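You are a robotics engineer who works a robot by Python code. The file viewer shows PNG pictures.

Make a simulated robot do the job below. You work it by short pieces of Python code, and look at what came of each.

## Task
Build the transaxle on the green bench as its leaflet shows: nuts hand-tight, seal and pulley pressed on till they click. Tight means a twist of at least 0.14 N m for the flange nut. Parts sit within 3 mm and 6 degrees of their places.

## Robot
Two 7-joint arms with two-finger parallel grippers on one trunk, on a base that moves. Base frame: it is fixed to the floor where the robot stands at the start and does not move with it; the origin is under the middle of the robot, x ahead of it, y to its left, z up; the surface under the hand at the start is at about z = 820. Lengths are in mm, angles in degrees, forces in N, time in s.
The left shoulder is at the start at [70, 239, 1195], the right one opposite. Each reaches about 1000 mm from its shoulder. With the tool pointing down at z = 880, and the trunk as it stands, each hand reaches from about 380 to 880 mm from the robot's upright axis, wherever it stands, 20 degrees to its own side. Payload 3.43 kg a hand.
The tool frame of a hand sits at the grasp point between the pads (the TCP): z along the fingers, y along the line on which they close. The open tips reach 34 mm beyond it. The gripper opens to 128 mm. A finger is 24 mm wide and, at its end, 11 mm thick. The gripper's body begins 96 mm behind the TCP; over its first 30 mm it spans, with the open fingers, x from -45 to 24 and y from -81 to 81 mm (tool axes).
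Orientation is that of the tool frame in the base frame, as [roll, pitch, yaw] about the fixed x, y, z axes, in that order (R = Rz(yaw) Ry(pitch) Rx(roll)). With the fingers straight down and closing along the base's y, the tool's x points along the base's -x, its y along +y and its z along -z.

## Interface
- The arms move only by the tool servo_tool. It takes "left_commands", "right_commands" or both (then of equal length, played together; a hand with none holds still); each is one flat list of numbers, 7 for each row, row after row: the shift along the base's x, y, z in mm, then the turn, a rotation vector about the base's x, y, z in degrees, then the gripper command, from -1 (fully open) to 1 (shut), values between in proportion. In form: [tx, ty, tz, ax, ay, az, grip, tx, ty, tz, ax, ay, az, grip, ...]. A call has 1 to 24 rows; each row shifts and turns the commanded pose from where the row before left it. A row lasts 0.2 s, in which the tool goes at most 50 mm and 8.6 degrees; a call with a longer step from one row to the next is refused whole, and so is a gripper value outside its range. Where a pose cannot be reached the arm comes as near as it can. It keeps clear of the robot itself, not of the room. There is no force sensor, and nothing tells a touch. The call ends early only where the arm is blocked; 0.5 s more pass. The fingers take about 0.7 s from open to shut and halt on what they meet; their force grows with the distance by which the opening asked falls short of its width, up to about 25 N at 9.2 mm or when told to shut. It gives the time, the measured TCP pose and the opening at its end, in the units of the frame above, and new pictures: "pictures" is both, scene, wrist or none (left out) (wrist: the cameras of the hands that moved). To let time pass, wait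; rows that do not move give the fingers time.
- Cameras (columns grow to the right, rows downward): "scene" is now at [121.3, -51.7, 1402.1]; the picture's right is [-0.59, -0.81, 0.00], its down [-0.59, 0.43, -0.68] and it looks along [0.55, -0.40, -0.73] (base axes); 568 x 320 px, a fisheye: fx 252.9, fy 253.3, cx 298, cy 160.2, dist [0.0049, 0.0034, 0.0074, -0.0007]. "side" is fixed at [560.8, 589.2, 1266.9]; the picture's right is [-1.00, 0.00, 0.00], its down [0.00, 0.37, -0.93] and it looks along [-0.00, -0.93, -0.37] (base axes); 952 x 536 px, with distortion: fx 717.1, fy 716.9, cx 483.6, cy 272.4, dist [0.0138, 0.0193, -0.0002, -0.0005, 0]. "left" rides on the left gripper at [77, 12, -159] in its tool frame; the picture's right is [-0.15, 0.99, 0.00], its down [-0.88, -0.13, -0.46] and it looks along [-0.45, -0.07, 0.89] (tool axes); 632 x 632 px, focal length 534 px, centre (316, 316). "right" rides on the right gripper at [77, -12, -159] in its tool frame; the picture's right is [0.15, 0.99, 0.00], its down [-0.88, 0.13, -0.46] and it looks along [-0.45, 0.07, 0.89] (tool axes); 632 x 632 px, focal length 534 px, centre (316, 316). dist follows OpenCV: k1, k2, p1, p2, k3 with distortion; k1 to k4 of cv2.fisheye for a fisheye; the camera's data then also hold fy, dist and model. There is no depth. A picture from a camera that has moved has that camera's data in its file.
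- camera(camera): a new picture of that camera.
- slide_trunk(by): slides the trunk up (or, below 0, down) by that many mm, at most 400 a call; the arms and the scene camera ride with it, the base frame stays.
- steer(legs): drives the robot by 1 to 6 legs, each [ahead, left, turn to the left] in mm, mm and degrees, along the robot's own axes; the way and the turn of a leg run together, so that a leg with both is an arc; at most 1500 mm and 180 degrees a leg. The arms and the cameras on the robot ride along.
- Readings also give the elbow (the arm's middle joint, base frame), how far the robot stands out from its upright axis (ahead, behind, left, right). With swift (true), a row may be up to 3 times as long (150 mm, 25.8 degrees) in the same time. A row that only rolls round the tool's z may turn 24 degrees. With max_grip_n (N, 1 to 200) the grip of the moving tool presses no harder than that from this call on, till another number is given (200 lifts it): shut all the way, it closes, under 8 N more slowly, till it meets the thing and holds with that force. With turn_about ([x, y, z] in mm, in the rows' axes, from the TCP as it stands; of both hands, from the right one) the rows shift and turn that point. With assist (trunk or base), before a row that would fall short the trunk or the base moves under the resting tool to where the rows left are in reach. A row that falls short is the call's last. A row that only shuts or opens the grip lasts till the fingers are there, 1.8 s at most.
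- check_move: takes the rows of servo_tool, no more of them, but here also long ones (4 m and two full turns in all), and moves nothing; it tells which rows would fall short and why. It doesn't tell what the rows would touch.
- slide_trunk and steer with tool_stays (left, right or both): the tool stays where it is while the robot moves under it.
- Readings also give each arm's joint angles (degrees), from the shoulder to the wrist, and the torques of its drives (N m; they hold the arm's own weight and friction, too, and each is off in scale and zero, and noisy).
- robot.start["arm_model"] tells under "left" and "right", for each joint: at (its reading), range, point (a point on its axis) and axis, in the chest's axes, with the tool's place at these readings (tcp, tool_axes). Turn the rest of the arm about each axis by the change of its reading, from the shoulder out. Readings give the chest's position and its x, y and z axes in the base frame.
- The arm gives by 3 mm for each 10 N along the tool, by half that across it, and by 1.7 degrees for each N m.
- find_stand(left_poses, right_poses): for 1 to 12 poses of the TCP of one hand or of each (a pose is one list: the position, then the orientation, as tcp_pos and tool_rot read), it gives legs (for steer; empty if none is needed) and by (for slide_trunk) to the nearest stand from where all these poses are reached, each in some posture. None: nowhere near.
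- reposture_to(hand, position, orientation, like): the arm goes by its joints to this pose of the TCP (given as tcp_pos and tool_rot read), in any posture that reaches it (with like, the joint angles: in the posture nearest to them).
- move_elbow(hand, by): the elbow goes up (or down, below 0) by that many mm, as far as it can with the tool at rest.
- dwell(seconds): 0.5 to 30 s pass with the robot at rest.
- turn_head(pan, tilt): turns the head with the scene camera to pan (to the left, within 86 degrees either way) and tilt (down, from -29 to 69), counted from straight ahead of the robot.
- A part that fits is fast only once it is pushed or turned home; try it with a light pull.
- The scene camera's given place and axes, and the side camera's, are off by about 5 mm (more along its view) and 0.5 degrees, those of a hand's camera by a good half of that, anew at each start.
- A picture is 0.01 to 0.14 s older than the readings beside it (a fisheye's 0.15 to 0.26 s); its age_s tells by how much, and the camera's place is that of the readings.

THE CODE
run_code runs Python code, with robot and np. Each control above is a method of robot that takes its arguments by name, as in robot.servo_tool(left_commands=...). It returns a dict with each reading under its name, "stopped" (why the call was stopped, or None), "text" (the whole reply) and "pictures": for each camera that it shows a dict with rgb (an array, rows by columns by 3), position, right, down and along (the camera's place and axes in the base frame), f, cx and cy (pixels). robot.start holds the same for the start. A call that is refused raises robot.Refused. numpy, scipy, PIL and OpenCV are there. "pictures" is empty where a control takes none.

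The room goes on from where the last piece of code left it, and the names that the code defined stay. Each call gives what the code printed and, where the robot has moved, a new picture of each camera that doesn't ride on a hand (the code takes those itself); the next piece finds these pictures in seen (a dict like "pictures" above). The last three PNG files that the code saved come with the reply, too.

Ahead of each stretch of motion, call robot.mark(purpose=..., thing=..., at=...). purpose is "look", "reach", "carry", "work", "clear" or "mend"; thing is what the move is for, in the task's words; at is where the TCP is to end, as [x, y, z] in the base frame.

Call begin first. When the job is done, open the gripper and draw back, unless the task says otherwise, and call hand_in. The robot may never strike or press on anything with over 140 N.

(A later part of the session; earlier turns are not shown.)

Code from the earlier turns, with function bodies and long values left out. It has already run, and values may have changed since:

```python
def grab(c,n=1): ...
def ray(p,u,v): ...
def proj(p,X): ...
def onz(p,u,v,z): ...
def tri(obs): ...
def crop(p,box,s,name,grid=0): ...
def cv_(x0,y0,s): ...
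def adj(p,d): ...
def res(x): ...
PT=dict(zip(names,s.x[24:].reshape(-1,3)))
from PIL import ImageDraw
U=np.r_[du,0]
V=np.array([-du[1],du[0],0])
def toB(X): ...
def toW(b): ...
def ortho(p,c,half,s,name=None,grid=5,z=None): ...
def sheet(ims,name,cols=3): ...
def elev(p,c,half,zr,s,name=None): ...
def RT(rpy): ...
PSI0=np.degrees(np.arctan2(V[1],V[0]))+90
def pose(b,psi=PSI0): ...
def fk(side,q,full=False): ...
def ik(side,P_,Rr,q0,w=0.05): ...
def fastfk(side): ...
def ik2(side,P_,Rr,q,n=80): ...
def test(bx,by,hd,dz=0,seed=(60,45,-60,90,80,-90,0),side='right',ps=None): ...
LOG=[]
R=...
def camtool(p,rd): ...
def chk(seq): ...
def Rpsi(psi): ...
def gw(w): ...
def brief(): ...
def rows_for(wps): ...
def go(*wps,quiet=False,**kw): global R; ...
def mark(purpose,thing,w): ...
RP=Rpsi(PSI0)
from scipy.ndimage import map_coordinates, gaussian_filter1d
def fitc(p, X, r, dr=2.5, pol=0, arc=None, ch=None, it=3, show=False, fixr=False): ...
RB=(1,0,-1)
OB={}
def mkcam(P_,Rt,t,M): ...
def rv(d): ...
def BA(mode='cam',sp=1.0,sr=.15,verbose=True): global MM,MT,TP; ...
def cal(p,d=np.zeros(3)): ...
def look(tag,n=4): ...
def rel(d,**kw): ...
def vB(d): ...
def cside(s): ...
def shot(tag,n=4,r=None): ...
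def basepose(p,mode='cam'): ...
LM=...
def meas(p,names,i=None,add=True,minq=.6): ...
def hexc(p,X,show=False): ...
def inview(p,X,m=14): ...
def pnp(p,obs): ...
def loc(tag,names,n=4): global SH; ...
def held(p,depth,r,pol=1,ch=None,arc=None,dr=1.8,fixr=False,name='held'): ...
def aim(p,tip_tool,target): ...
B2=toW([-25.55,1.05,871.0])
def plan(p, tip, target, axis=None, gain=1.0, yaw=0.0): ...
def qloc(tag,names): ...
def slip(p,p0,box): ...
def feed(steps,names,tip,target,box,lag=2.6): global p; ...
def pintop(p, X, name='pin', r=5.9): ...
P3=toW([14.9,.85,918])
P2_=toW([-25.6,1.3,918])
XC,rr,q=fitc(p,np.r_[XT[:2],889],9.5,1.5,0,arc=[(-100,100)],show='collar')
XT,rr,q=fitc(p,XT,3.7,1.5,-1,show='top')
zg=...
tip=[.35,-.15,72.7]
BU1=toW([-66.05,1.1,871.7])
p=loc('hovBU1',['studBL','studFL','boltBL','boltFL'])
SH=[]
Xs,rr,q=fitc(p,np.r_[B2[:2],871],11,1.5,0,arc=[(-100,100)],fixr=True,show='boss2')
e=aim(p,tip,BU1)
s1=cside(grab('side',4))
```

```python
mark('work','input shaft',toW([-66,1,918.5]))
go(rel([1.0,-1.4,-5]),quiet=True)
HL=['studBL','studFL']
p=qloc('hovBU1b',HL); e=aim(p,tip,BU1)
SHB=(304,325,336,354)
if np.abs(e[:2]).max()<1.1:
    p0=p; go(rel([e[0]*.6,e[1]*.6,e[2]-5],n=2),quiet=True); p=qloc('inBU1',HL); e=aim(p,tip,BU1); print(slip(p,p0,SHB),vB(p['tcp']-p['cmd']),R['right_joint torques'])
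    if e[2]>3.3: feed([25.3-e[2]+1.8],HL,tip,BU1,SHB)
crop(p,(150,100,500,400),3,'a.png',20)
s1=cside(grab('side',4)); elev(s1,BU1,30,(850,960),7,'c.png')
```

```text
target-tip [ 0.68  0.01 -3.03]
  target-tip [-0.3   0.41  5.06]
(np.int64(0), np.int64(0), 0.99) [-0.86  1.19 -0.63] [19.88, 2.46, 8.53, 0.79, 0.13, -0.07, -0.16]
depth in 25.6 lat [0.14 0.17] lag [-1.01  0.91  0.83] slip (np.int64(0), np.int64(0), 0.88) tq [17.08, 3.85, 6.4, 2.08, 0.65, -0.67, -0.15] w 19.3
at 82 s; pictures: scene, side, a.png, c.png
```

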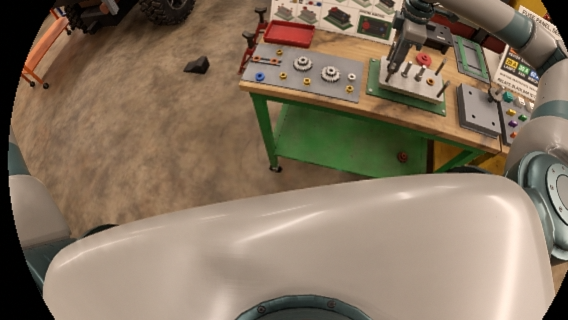

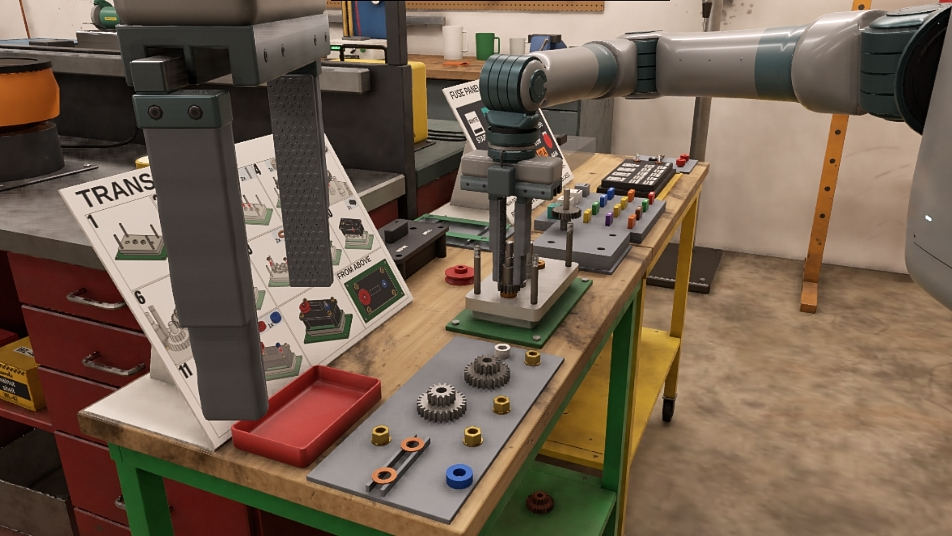

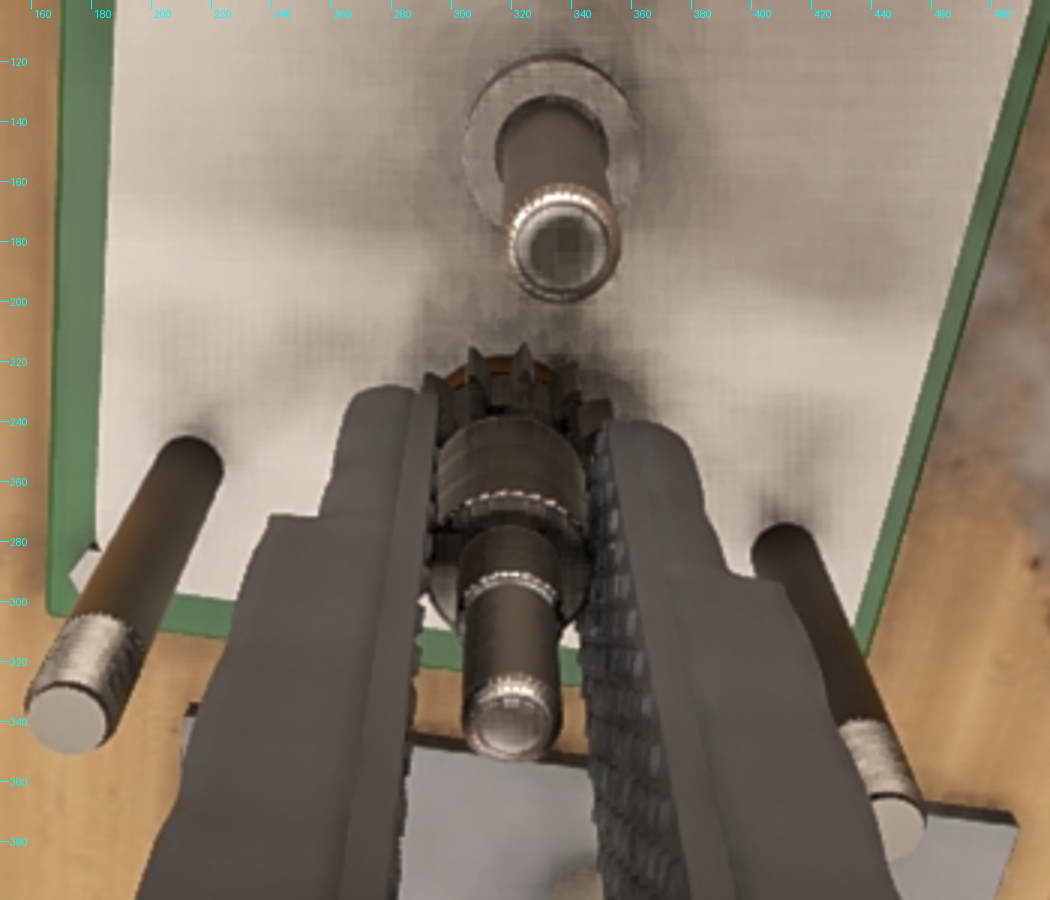

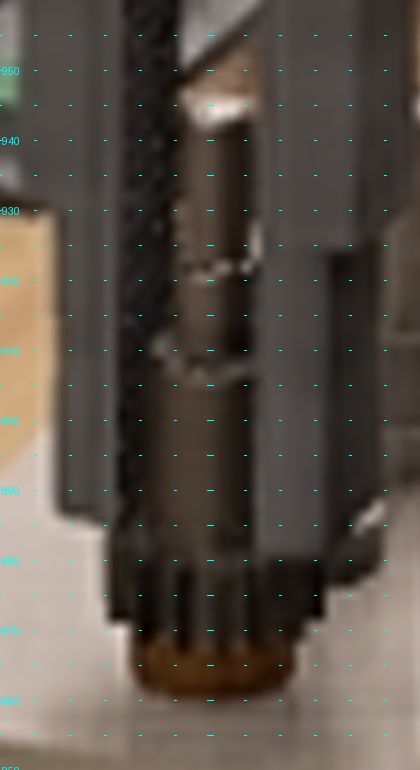

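```python
mark('clear','input shaft',toW([-70,1,1000]))
go(rel([0,.4,1],g=gw(34)),rel([0,0,1]),dict(p=toW([-66,.8,965])),dict(p=toW([-68,.5,998])),dict(p=toW([-105,-8,1002]),g=gw(44)),quiet=True)
p=loc('abovePinion',['studBL','studFL','spF','nut1'])
def phase(p,X,r0,r1,N,arcs=None,name='',show=True):
    # angle (bench, deg) of a tooth centre from the N-th harmonic of brightness; sign decided by the picture
    th=np.arange(0,360,.5) if arcs is None else np.concatenate([np.arange(a,b,.5) for a,b in arcs]); tr=np.radians(th)
    D=np.cos(tr)[:,None]*U+np.sin(tr)[:,None]*V; rs=np.linspace(r0,r1,8)
    uv=proj(p,(np.array(X)+D[:,None]*rs[None,:,None]).reshape(-1,3)); g=map_coordinates(p['rgb'].astype(float).mean(2),[uv[:,1],uv[:,0]],order=3).reshape(len(th),-1).mean(1)
    g=g-gaussian_filter1d(g,360/N/.5*.6,mode='nearest'); c=(g*np.exp(1j*N*tr)).mean()
    ph=np.degrees(np.angle(c))/N
    print(' ',name,'bright phase',round(ph,2),'amp',round(abs(c),1),'pitch',round(360/N,2))
    if show:
        h=r1+6; s_=225/h; im=ortho(p,X,h,s_,grid=0); d=ImageDraw.Draw(im)
        for k in range(N):
            a=np.radians(ph+k*360/N); d.line([((h+r*np.cos(a))*s_,(h-r*np.sin(a))*s_) for r in(r1+.5,r1+4)],fill=(0,255,0))
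        d.text((3,3),name,fill=(0,255,255)); SH.append(im)
    return ph
SH=[]; pAP=p
phase(p,np.r_[BU1[:2],883.7],13,15.3,14,[(-90,90)],'pinion'); pintop(p,P2_,'pin2'); Xin,rr,q=fitc(p,np.r_[BU1[:2],943.7],3.2,1,0,show='in'); print(toB(Xin),rr,q)
crop(p,(150,0,500,350),3,'c.png',20)
b=toB(PT['gearR']); mark('reach','first compound gear',toW([b[0],b[1],874]))
go(dict(p=toW([-190,-30,975])),dict(p=toW([b[0]+3,b[1],935])),dict(p=toW([b[0],b[1],910]),n=2))
S0=SH; p=loc('preGearR',['spF','nut1','gearR','gearL','nut2']); SH=S0
XG,rr,q=fitc(p,PT['gearR'],6.02,2,1); e=aim(p,[0,0,22.5],XG)
phase(p,XG,13,15.3,14,None,'small'); phase(p,XG-[0,0,14.2],25,27.3,26,[(-60,60)],'big')
crop(p,(0,0,632,450),2,'a.png',20); sheet(SH,'b.png',3)
```

```text
studBL [0.28 0.29] 3.99 1.0 
   studFL [0.36 0.14] 3.97 1.0 
   spF [0.43 0.32] 10.14 1.0 
   nut1 [-1.75 -1.71] 4.93 0.28 REJ
  pnp n 3 rms px 0.13 tcp [-103.69   -8.41 1003.21] true-cmd [ 1.31 -0.41  1.21] tilt [ 0.01 -0.14]
  pinion bright phase 9.08 amp 5.2 pitch 25.71
  pin2 sil [-26.01   1.83 916.7 ] 0.7 top [-25.51   1.42 918.  ] 5.09 0.76
[-65.44   1.49 943.7 ] 3.6576136667104038 (0.12196216442260699, 0.7888888888888889)
t 86.4 tcpB [-231.05  -37.11  909.7 ] cmdB [-231.    -37.25  910.  ] rotErr(uvz) [-0.1 -0.2 -0. ] w 44.0 q [81.3, 40.2, -84.7, 113.1, 83.6, -92.2, 6.3] tq [24.72, 1.08, 9.12, 0.11, -0.02, 0.23, -0.13] stop None
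   spF [ 0.16 -0.02] 10.09 1.0 
   nut1 [ 0.14 -0.16] 5.34 0.88 
   gearR [ 0.02 -0.13] 6.01 1.0 
   gearL [ 0.01 -0.2 ] 6.04 1.0 
   nut2 [ 0.12 -0.05] 5.38 0.34 REJ
  pnp n 4 rms px 0.12 tcp [-231.17  -37.35  909.25] true-cmd [-0.16 -0.1  -0.75] tilt [ 0.08 -0.12]
  target-tip [  0.1    0.13 -35.34]
  small bright phase -7.05 amp 12.9 pitch 25.71
  big bright phase -0.2 amp 12.8 pitch 13.85
at 86 s; pictures: scene, side, c.png, a.png, b.png
```

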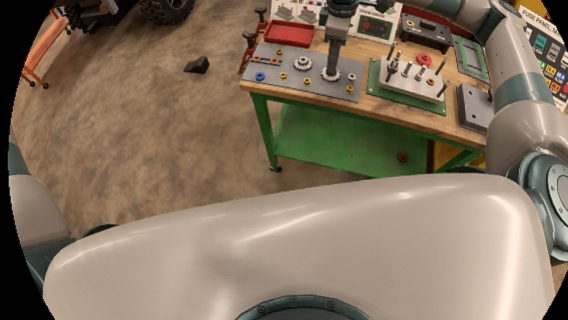

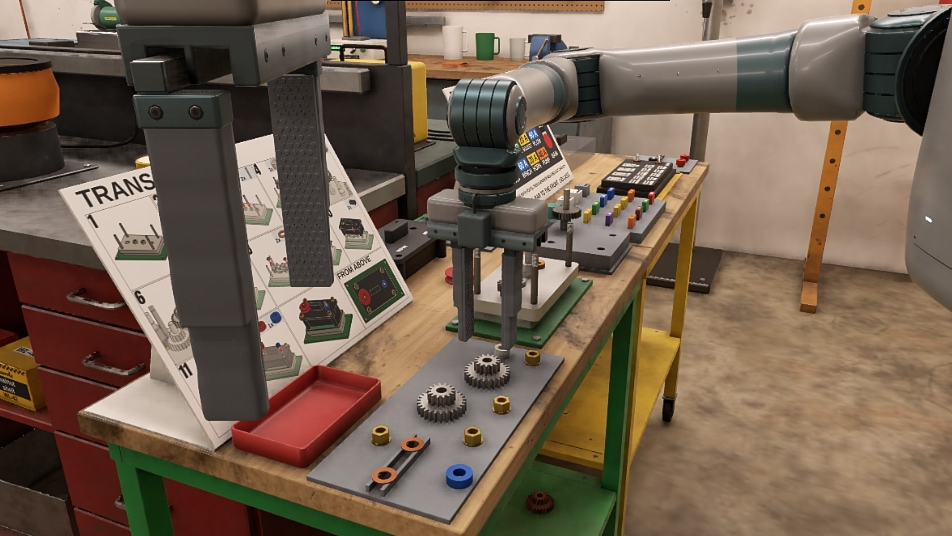

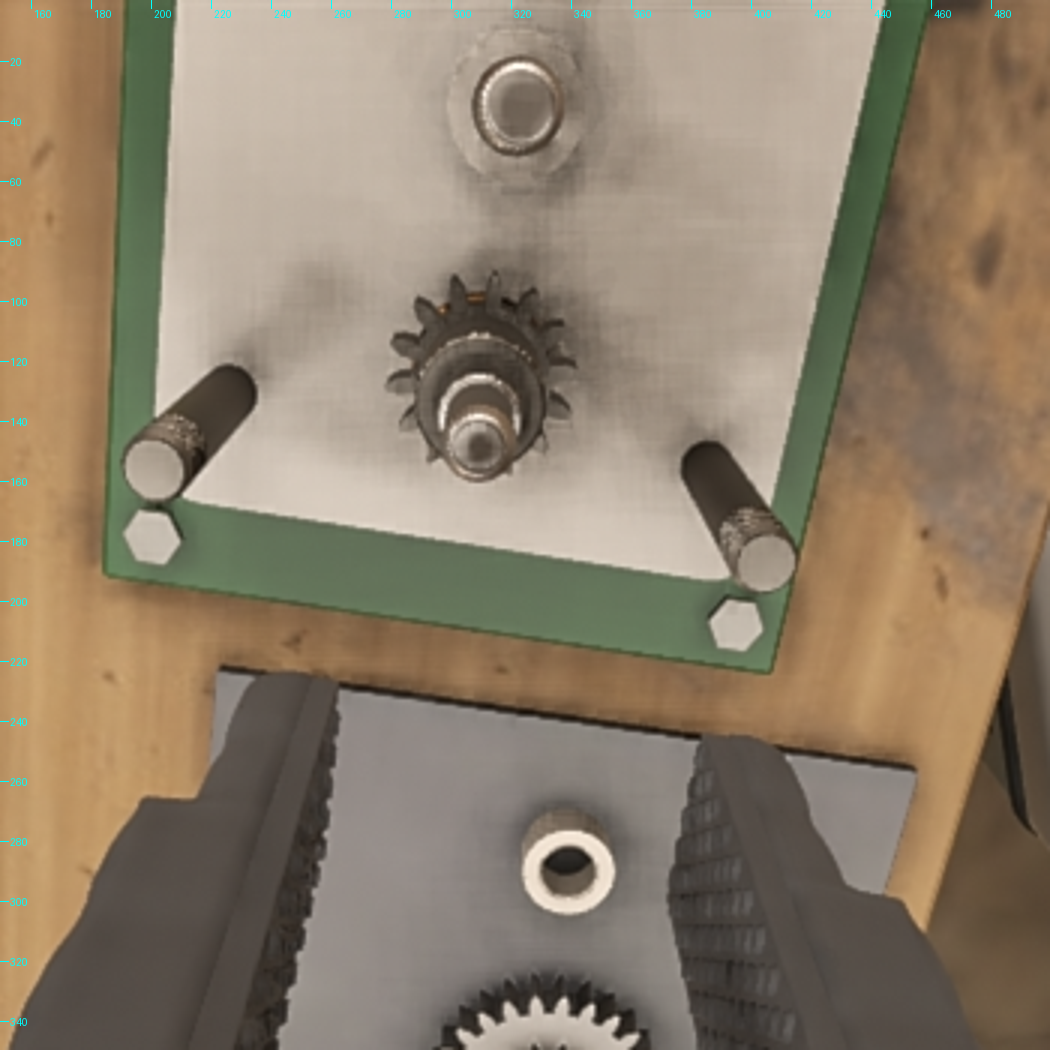

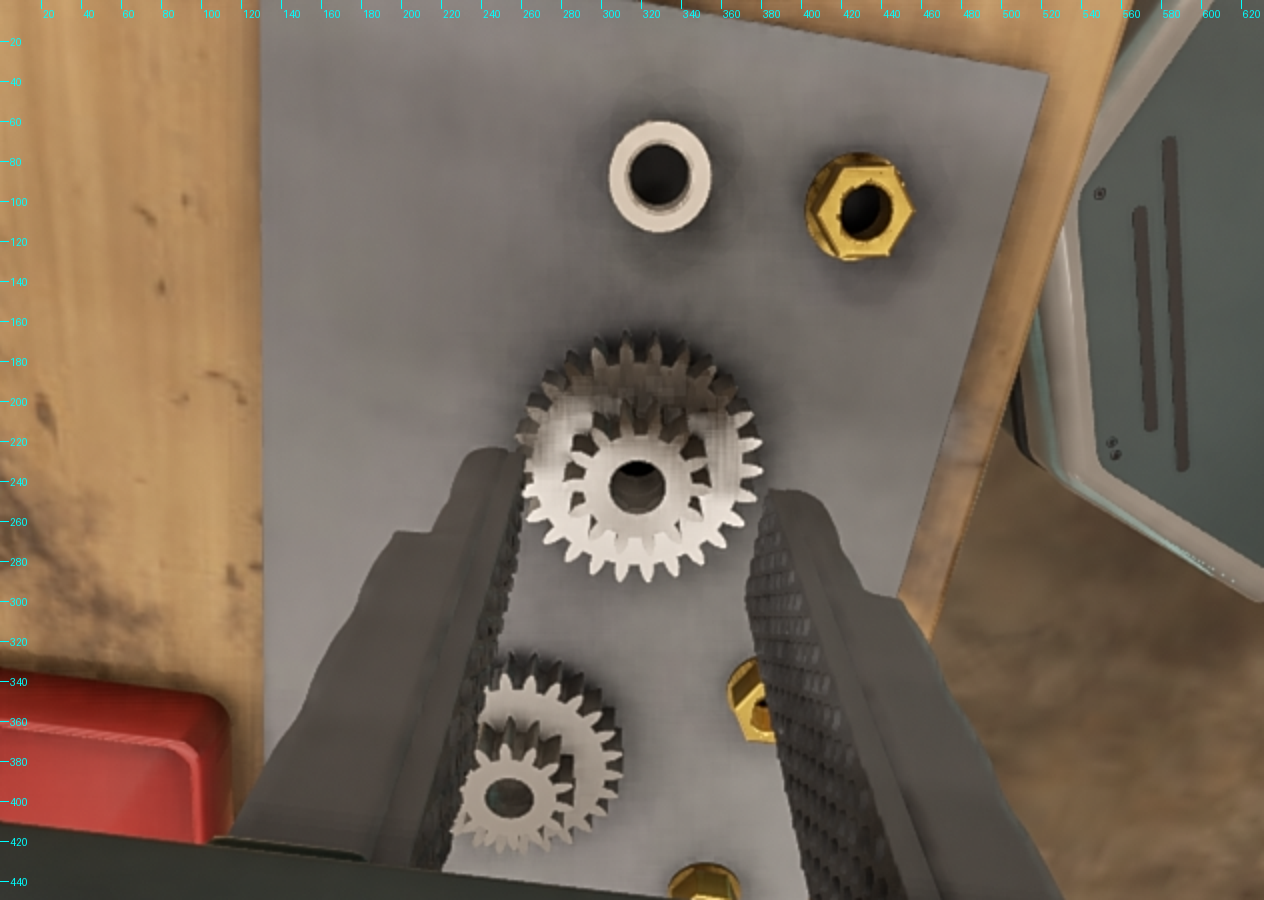

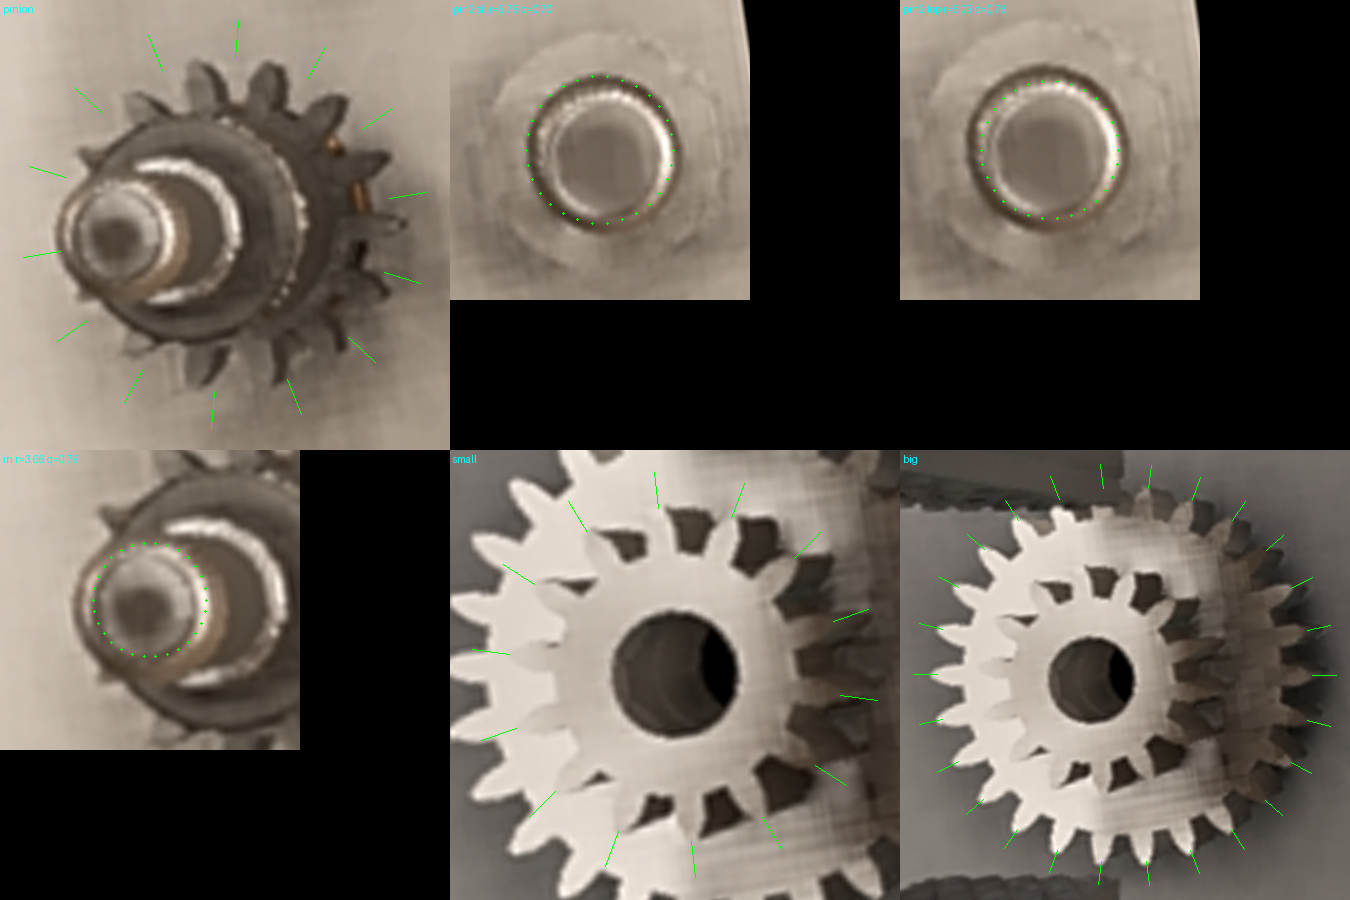

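```python
w=rel([.1,.1,-35.3],n=2); w['R']=Rpsi(PSI0-7)
go(w)
p=loc('atGearR',['spF','nut1','gearL']); X,rr,q=fitc(p,PT['gearR'],6.02,2,1); print(rr,q); e=aim(p,[0,0,22.5],X)
if np.abs(e[:2]).max()<2 and q[1]>.5:
    go(dict(g=1.0)); p=loc('gripGearR',['spF','nut1','gearL']); dep=p['tcp'][2]-851.6; print('dep',dep)
    mark('carry','first compound gear',toW([-25.5,1.3,920.5]))
    go(rel([0,0,45]),dict(p=toW([-200,-28,975]),R=Rpsi(PSI0-3)),dict(p=toW([-140,-10,1010]),R=RP),dict(p=toW([-45,1,1008])),dict(p=toW([-26,1.3,998])),dict(p=toW([-25.6,1.3,978]),n=2))
    p=loc('hovP2',['bush4','studBL','studFL','studFR','studBR']); SH=[]; t=held(p,dep,6.02,1,dr=1.5)
    tip=[t[0],t[1],dep+26.6]; e=aim(p,tip,P2_)
    XG=p['tcp']+p['Rt']@t
    phase(p,XG,13,15.3,14,[(-52,52)],'small'); phase(p,XG-[0,0,14.2],25,27.3,26,[(-42,42)],'big')
crop(p,(0,0,632,450),2,'a.png',20); sheet(SH,'b.png',3)
```

```text
t 87.3 tcpB [-229.78  -36.77  874.8 ] cmdB [-230.9   -37.15  874.7 ] rotErr(uvz) [-0.22 -0.17  0.2 ] w 44.0 q [77.9, 40.1, -85.8, 112.0, 80.1, -90.2, 12.0] tq [24.88, 1.26, 7.9, 2.48, -0.1, 0.32, -0.17] stop None
   spF [ 0.51 -0.22] 10.09 1.0 
   nut1 [ 0.41 -0.37] 5.37 0.83 
  pnp n 2 rms px 0.12 tcp [-229.98  -36.18  874.01] true-cmd [ 0.93  0.97 -0.69] tilt [ 0.1  -0.21]
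6.075368886694519 (0.04824630108143957, 0.9777777777777777)
  target-tip [-0.94 -1.   -0.1 ]
t 87.9 tcpB [-229.83  -36.9   874.7 ] cmdB [-230.9   -37.15  874.7 ] rotErr(uvz) [-0.11 -0.09 -0.  ] w 30.8 q [77.9, 40.1, -85.8, 112.1, 80.0, -90.2, 12.4] tq [24.93, 0.68, 9.08, 1.56, 0.04, 0.27, -0.19] stop None
   spF [ 1.14 -0.34] 10.09 1.0 
   nut1 [ 1.11 -0.56] 5.38 0.86 
  pnp n 2 rms px 0.04 tcp [-230.07  -36.4   873.95] true-cmd [ 0.84  0.75 -0.75] tilt [ 0.02 -0.14]
dep 22.3504631390565
t 91.2 tcpB [-25.05   1.87 977.9 ] cmdB [-25.6   1.3 978. ] rotErr(uvz) [ 0.   0.2 -0. ] w 30.8 q [84.5, 67.5, -78.8, 118.6, 90.9, -96.1, -15.4] tq [19.46, 1.44, 8.84, -0.16, -0.05, 0.22, -0.22] stop None
   bush4 [1.2  0.94] 6.34 0 REJ
   studBL [-0.36 -0.18] 4.0 0.43 REJ
   studFL [ 2.03 -4.18] 6.43 0 REJ
  held held tool xyz [-0.56 -0.18 22.35] r 6.01 q 1.0
  target-tip [ -0.26  -0.87 -10.29]
  small bright phase -0.07 amp 35.1 pitch 25.71
  big bright phase -0.21 amp 1.7 pitch 13.85
at 91 s; pictures: scene, side, a.png, b.png
```

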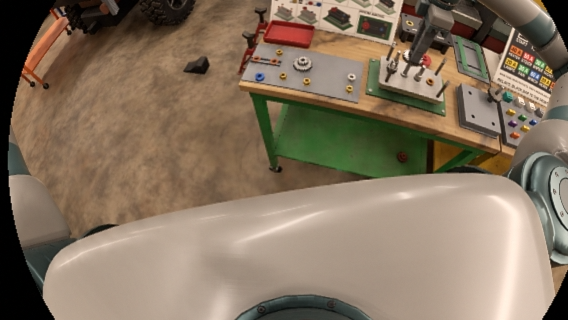

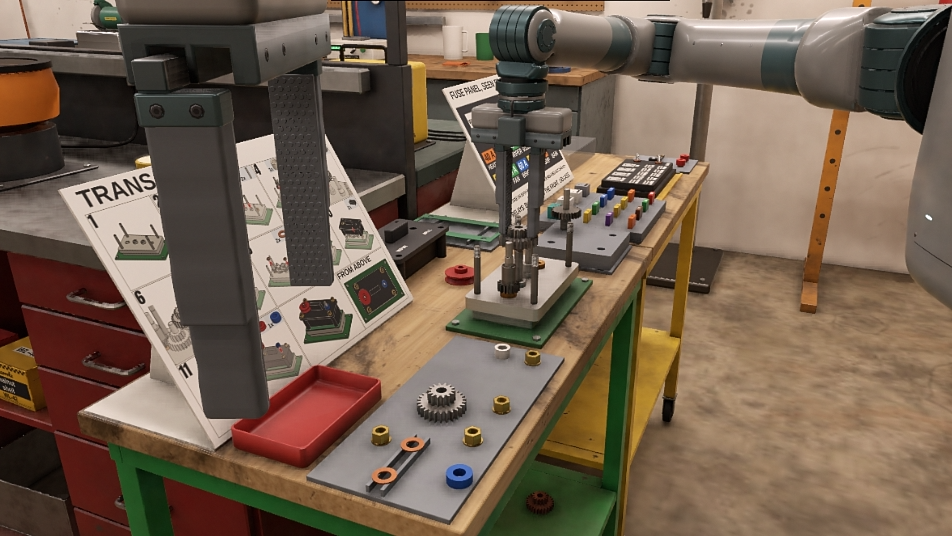

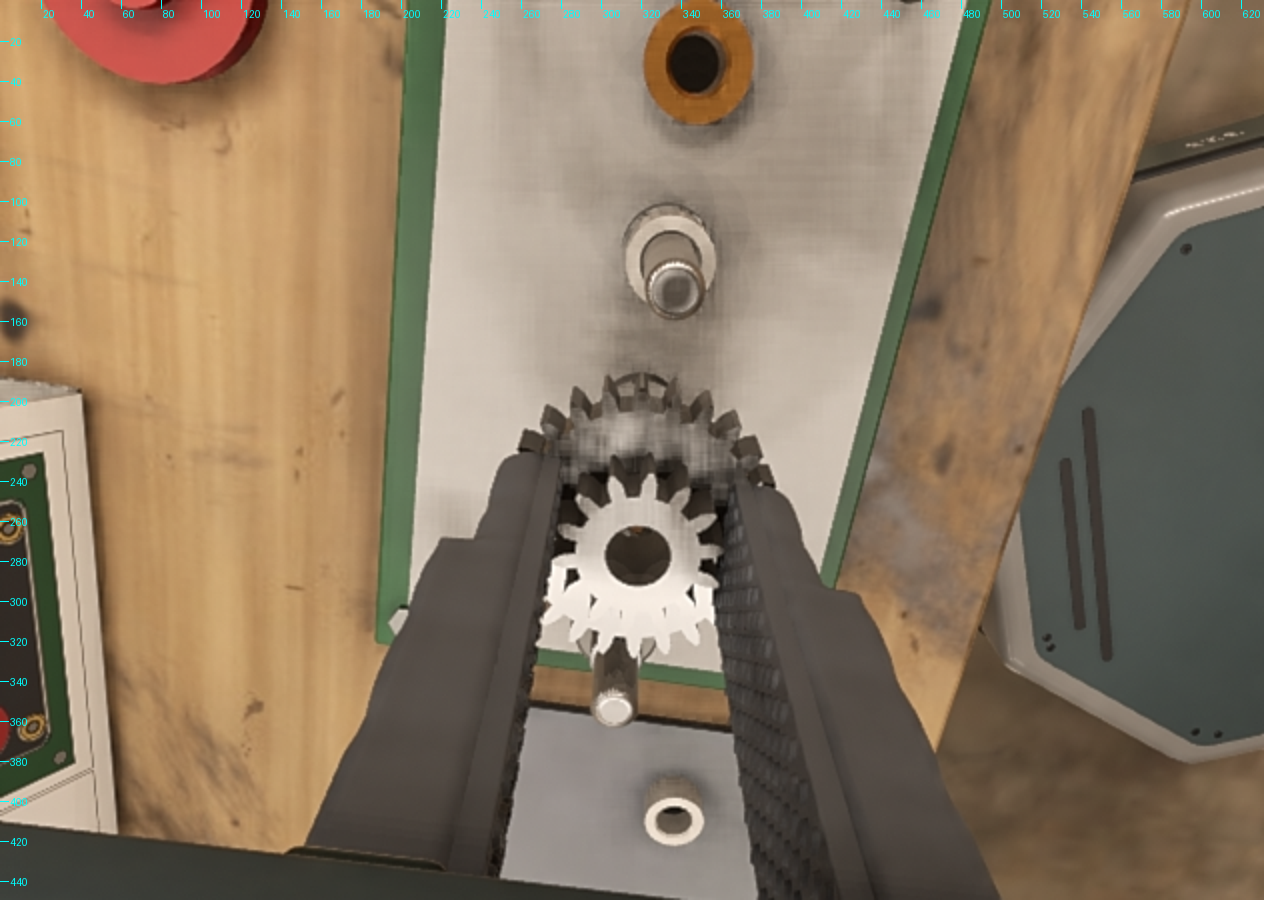

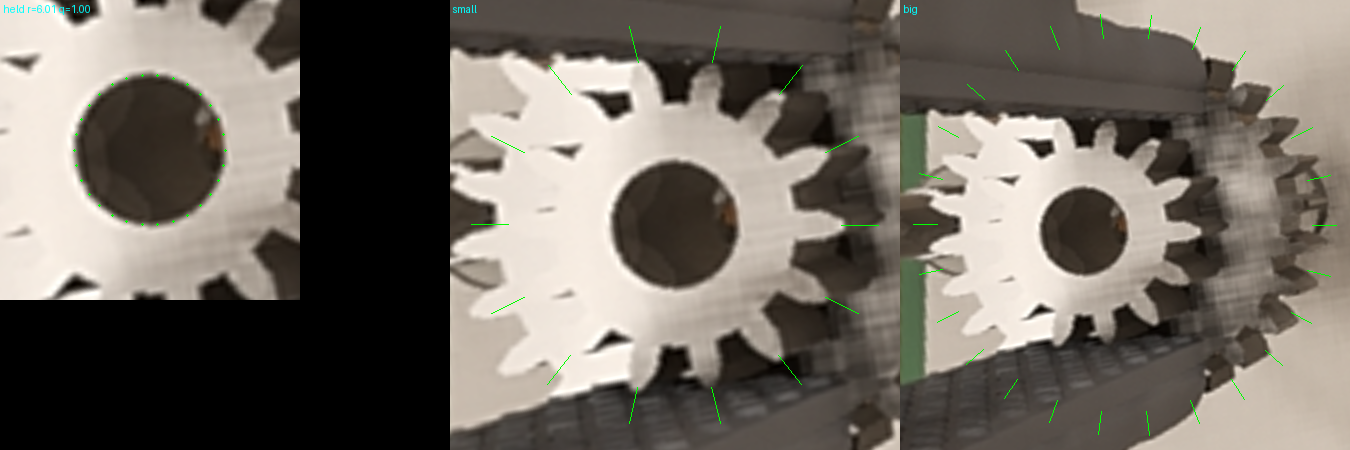

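```python
PT['bush4o']=PT['bush4'].copy(); LM['bush4o']=(12.05,-1,RB)
def reloc(i,names):
    global SH
    SH=[]; q=cal(LOG[i]); return pnp(q,meas(q,[k for k in names if inview(q,PT[k])],i))
# learn the outer rim's place from a well located earlier picture
i0=[i for i,l in enumerate(LOG) if l['tag']=='hovP3'][0]; q=pnp(LOG[i0],{n:uv for (j,n),uv in OB.items() if j==i0})
PT['bush4o'],rr,_=fitc(q,PT['bush4'],12.05,1.5,-1,ch=RB); print(toB(PT['bush4o']),rr,_)
p=reloc(len(LOG)-1,['bush4o','spF']); e=aim(p,tip,P2_)
pintop(p,P3,'pin3')
Xs,rr,q_=fitc(p,np.r_[B2[:2],871],11,1.5,0,arc=[(-35,35)],fixr=True,show='boss2'); print('boss2',toB(Xs),q_)
mark('work','first compound gear',toW([-25.2,1.1,920]))
go(dict(rel([e[0]*.8,e[1]*.8,e[2]+2]),R=Rpsi(PSI0-.4)),quiet=True)
p=loc('hovP2b',['bush4o','spF']); e=aim(p,tip,P2_)
s1=cside(grab('side',4)); elev(s1,P2_,40,(860,970),6,'c.png'); sheet(SH,'b.png',3)
```

```text
pnp n 4 rms px 0.14 tcp [ 14.71   1.79 968.1 ] true-cmd [-0.19  0.94  0.1 ] tilt [-0.19 -0.17]
[ 55.83   0.77 871.7 ] 11.949358981598138 (0.05119377368956268, 1.0)
   bush4o [ 0.54 -0.02] 11.89 0.94 
   spF [0.5  0.42] 10.13 1.0 
  pnp n 2 rms px 0.16 tcp [-25.03   1.9  976.89] true-cmd [ 0.57  0.6  -1.11] tilt [-0.28 -0.01]
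  target-tip [ 0.23 -0.77 -9.94]
  pin3 sil [ 15.37   0.67 916.7 ] 0.81 top [ 15.95   1.16 918.  ] 4.89 0.76
boss2 [-25.34   1.11 871.  ] (0.03854284428354937, 0.5833333333333334)
   bush4o [ 0.03 -0.07] 11.9 0.87 
   spF [-0.3  0.4] 10.15 1.0 
  pnp n 2 rms px 0.19 tcp [-25.31   1.43 969.48] true-cmd [ 0.11  0.75 -0.57] tilt [-0.27 -0.13]
  target-tip [ 0.51 -0.2  -2.54]
at 92 s; pictures: scene, side, c.png, b.png
```

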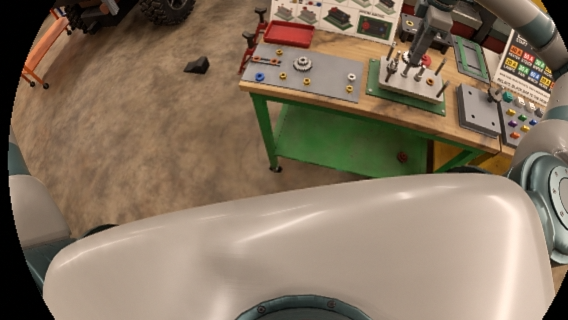

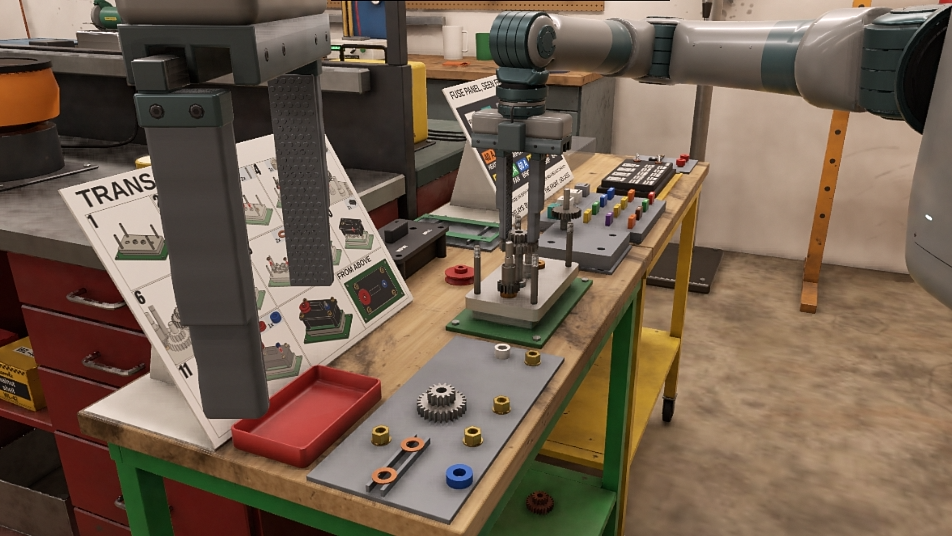

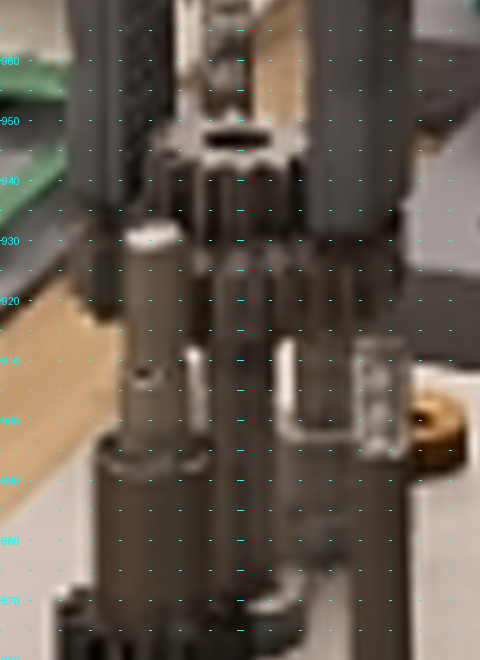

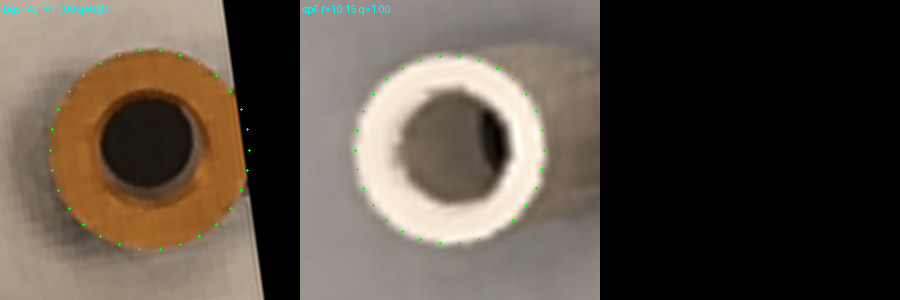

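```python
GBOX=(316,228,345,255)
p0=p; go(rel([.4,-.15,-2]),rel([.4,-.15,-7.5]),quiet=True)
p=qloc('inP2',['bush4o','spF']); e=aim(p,tip,P2_); sl=slip(p,p0,GBOX); print(sl,vB(p['tcp']-p['cmd']),R['right_joint torques'])
if e[2]>3.3 and abs(sl[1])<2:
    ok=feed([38.5-e[2]],['bush4o','spF','studBL'],tip,P2_,GBOX,lag=1.8)
    if ok:
        e=aim(p,tip,P2_); feed([47.2-e[2]+1.5],['bush4o','spF','studBL'],tip,P2_,GBOX)
crop(p,(150,100,500,400),3,'a.png',20)
s1=cside(grab('side',4)); elev(s1,P2_,45,(850,950),7,'c.png')
```

```text
target-tip [0.26 0.48 4.9 ]
(np.int64(0), np.int64(0), 1.0) [-0.03  0.18 -0.51] [19.45, 1.62, 9.23, 0.61, -0.05, 0.25, -0.15]
depth in 38.2 lat [-0.46 -0.19] lag [ 0.66  0.86 -0.17] slip (np.int64(0), np.int64(0), 1.0) tq [18.94, 2.97, 9.93, 0.95, -0.1, 0.35, -0.12] w 30.8
  target-tip [-0.46 -0.19 38.16]
depth in 47.5 lat [-0.23  0.07] lag [0.34 0.52 1.01] slip (np.int64(0), np.int64(0), 0.94) tq [16.96, 1.41, 6.83, 0.59, 0.38, 0.65, -0.17] w 30.8
at 95 s; pictures: scene, side, a.png, c.png
```

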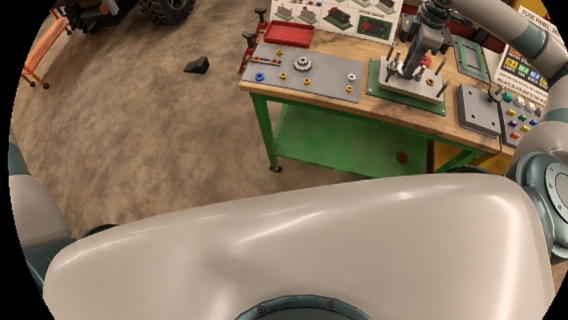

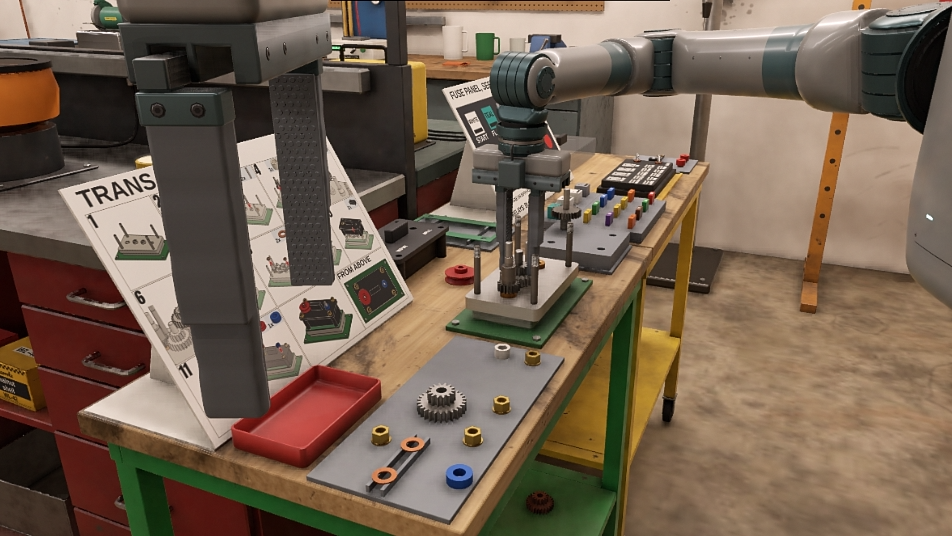

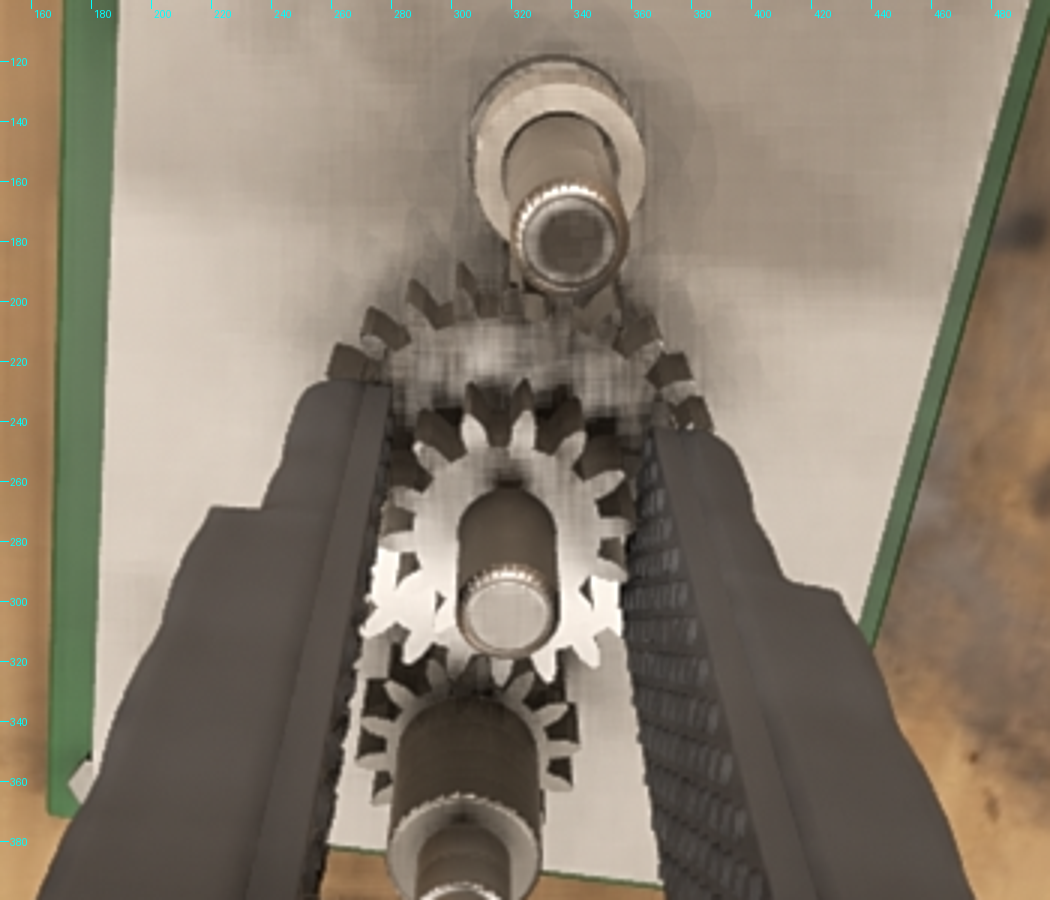

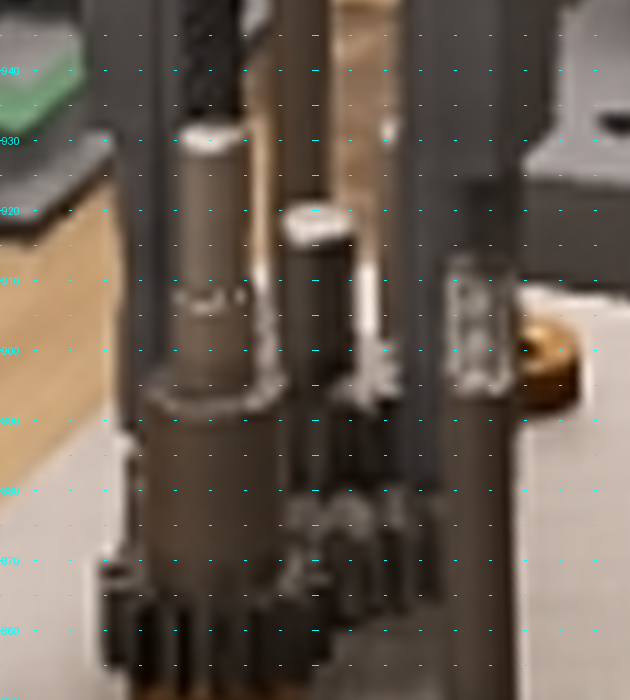

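```python
mark('clear','first compound gear',toW([-30,1,995]))
go(rel([0,0,1],g=gw(44)),rel([0,0,1]),dict(p=toW([-25.5,1,965])),dict(p=toW([-28,1,997])),dict(p=toW([-55,0,1002])),quiet=True)
p=loc('aboveG1',['studBL','studFL','spF','bush4o','boltFL','boltBL']); SH=[]
G1=np.r_[B2[:2],897.6]; ph1=phase(p,G1,13,15.3,14,[(-78,78)],'g1 small'); pintop(p,P3,'pin3'); crop(p,(150,0,500,350),3,'c.png',20)
i0=[i for i,l in enumerate(LOG) if l['tag']=='preGearR'][0]; q=cal(LOG[i0]); XL,_,_=fitc(q,PT['gearL'],6.02,2,1); phL=phase(q,XL,13,15.3,14,[(-78,40)],'gearL small')
b=toB(PT['gearL']); mark('reach','second compound gear',toW([b[0],b[1],874]))
go(dict(p=toW([-130,-5,1000])),dict(p=toW([-280,-16,960]),R=Rpsi(PSI0+phL)),dict(p=toW([b[0]+3,b[1],930])),dict(p=toW([b[0],b[1],910]),n=2))
S0=SH; p=loc('preGearL',['nut2','nut3','gearL','nut4','wash1']); SH=S0
XG,rr,q=fitc(p,PT['gearL'],6.02,2,1); e=aim(p,[0,0,22.5],XG)
phase(p,XG,13,15.3,14,None,'small'); phase(p,XG-[0,0,14.2],25,27.3,26,[(140,300)],'big')
crop(p,(0,0,632,450),2,'a.png',20); sheet(SH,'b.png',3)
```

```text
studBL [-1.62 -0.48] 4.92 0 REJ
   studFL [ 2.03 -4.41] 7.86 0 REJ
   spF [-0.75 -0.32] 10.14 1.0 
   boltFL [ 0.99 -0.91] 424.67 0 REJ
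   boltBL [-0.18  2.23] 38.64 0 REJ
  pnp n 1 rms px 0.13 tcp [-54.84  -0.95 998.46] true-cmd [ 0.16 -0.95 -3.54] tilt [-0.13 -0.02]
  g1 small bright phase -1.31 amp 16.8 pitch 25.71
  pin3 sil [ 14.94   0.52 916.7 ] 0.61 top [ 15.1   0.8 918. ] 5.13 0.74
  gearL small bright phase 9.63 amp 31.8 pitch 25.71
t 99.5 tcpB [-315.47  -18.68  910.1 ] cmdB [-315.37  -17.68  910.  ] rotErr(uvz) [ 0.1   0.02 -0.03] w 43.9 q [81.2, 28.9, -85.0, 100.2, 82.3, -92.0, -5.0] tq [27.23, 0.33, 8.86, 1.71, -0.01, 0.15, -0.2] stop None
   nut2 [-0.01 -0.48] 5.31 0.83 
   nut3 [1.87 1.6 ] 5.41 0.46 REJ
   gearL [-0.09 -0.37] 6.03 1.0 
   nut4 [-0.41 -0.99] 3.96 0 REJ
   wash1 [-0.14 -0.15] 12.05 1.0 
  pnp n 3 rms px 0.12 tcp [-315.23  -18.29  908.75] true-cmd [ 0.15 -0.6  -1.25] tilt [-0.1   0.01]
  target-tip [ -0.15   0.51 -34.8 ]
  small bright phase 9.59 amp 10.3 pitch 25.71
  big bright phase -3.61 amp 36.3 pitch 13.85
at 100 s; pictures: scene, side, c.png, a.png, b.png
```

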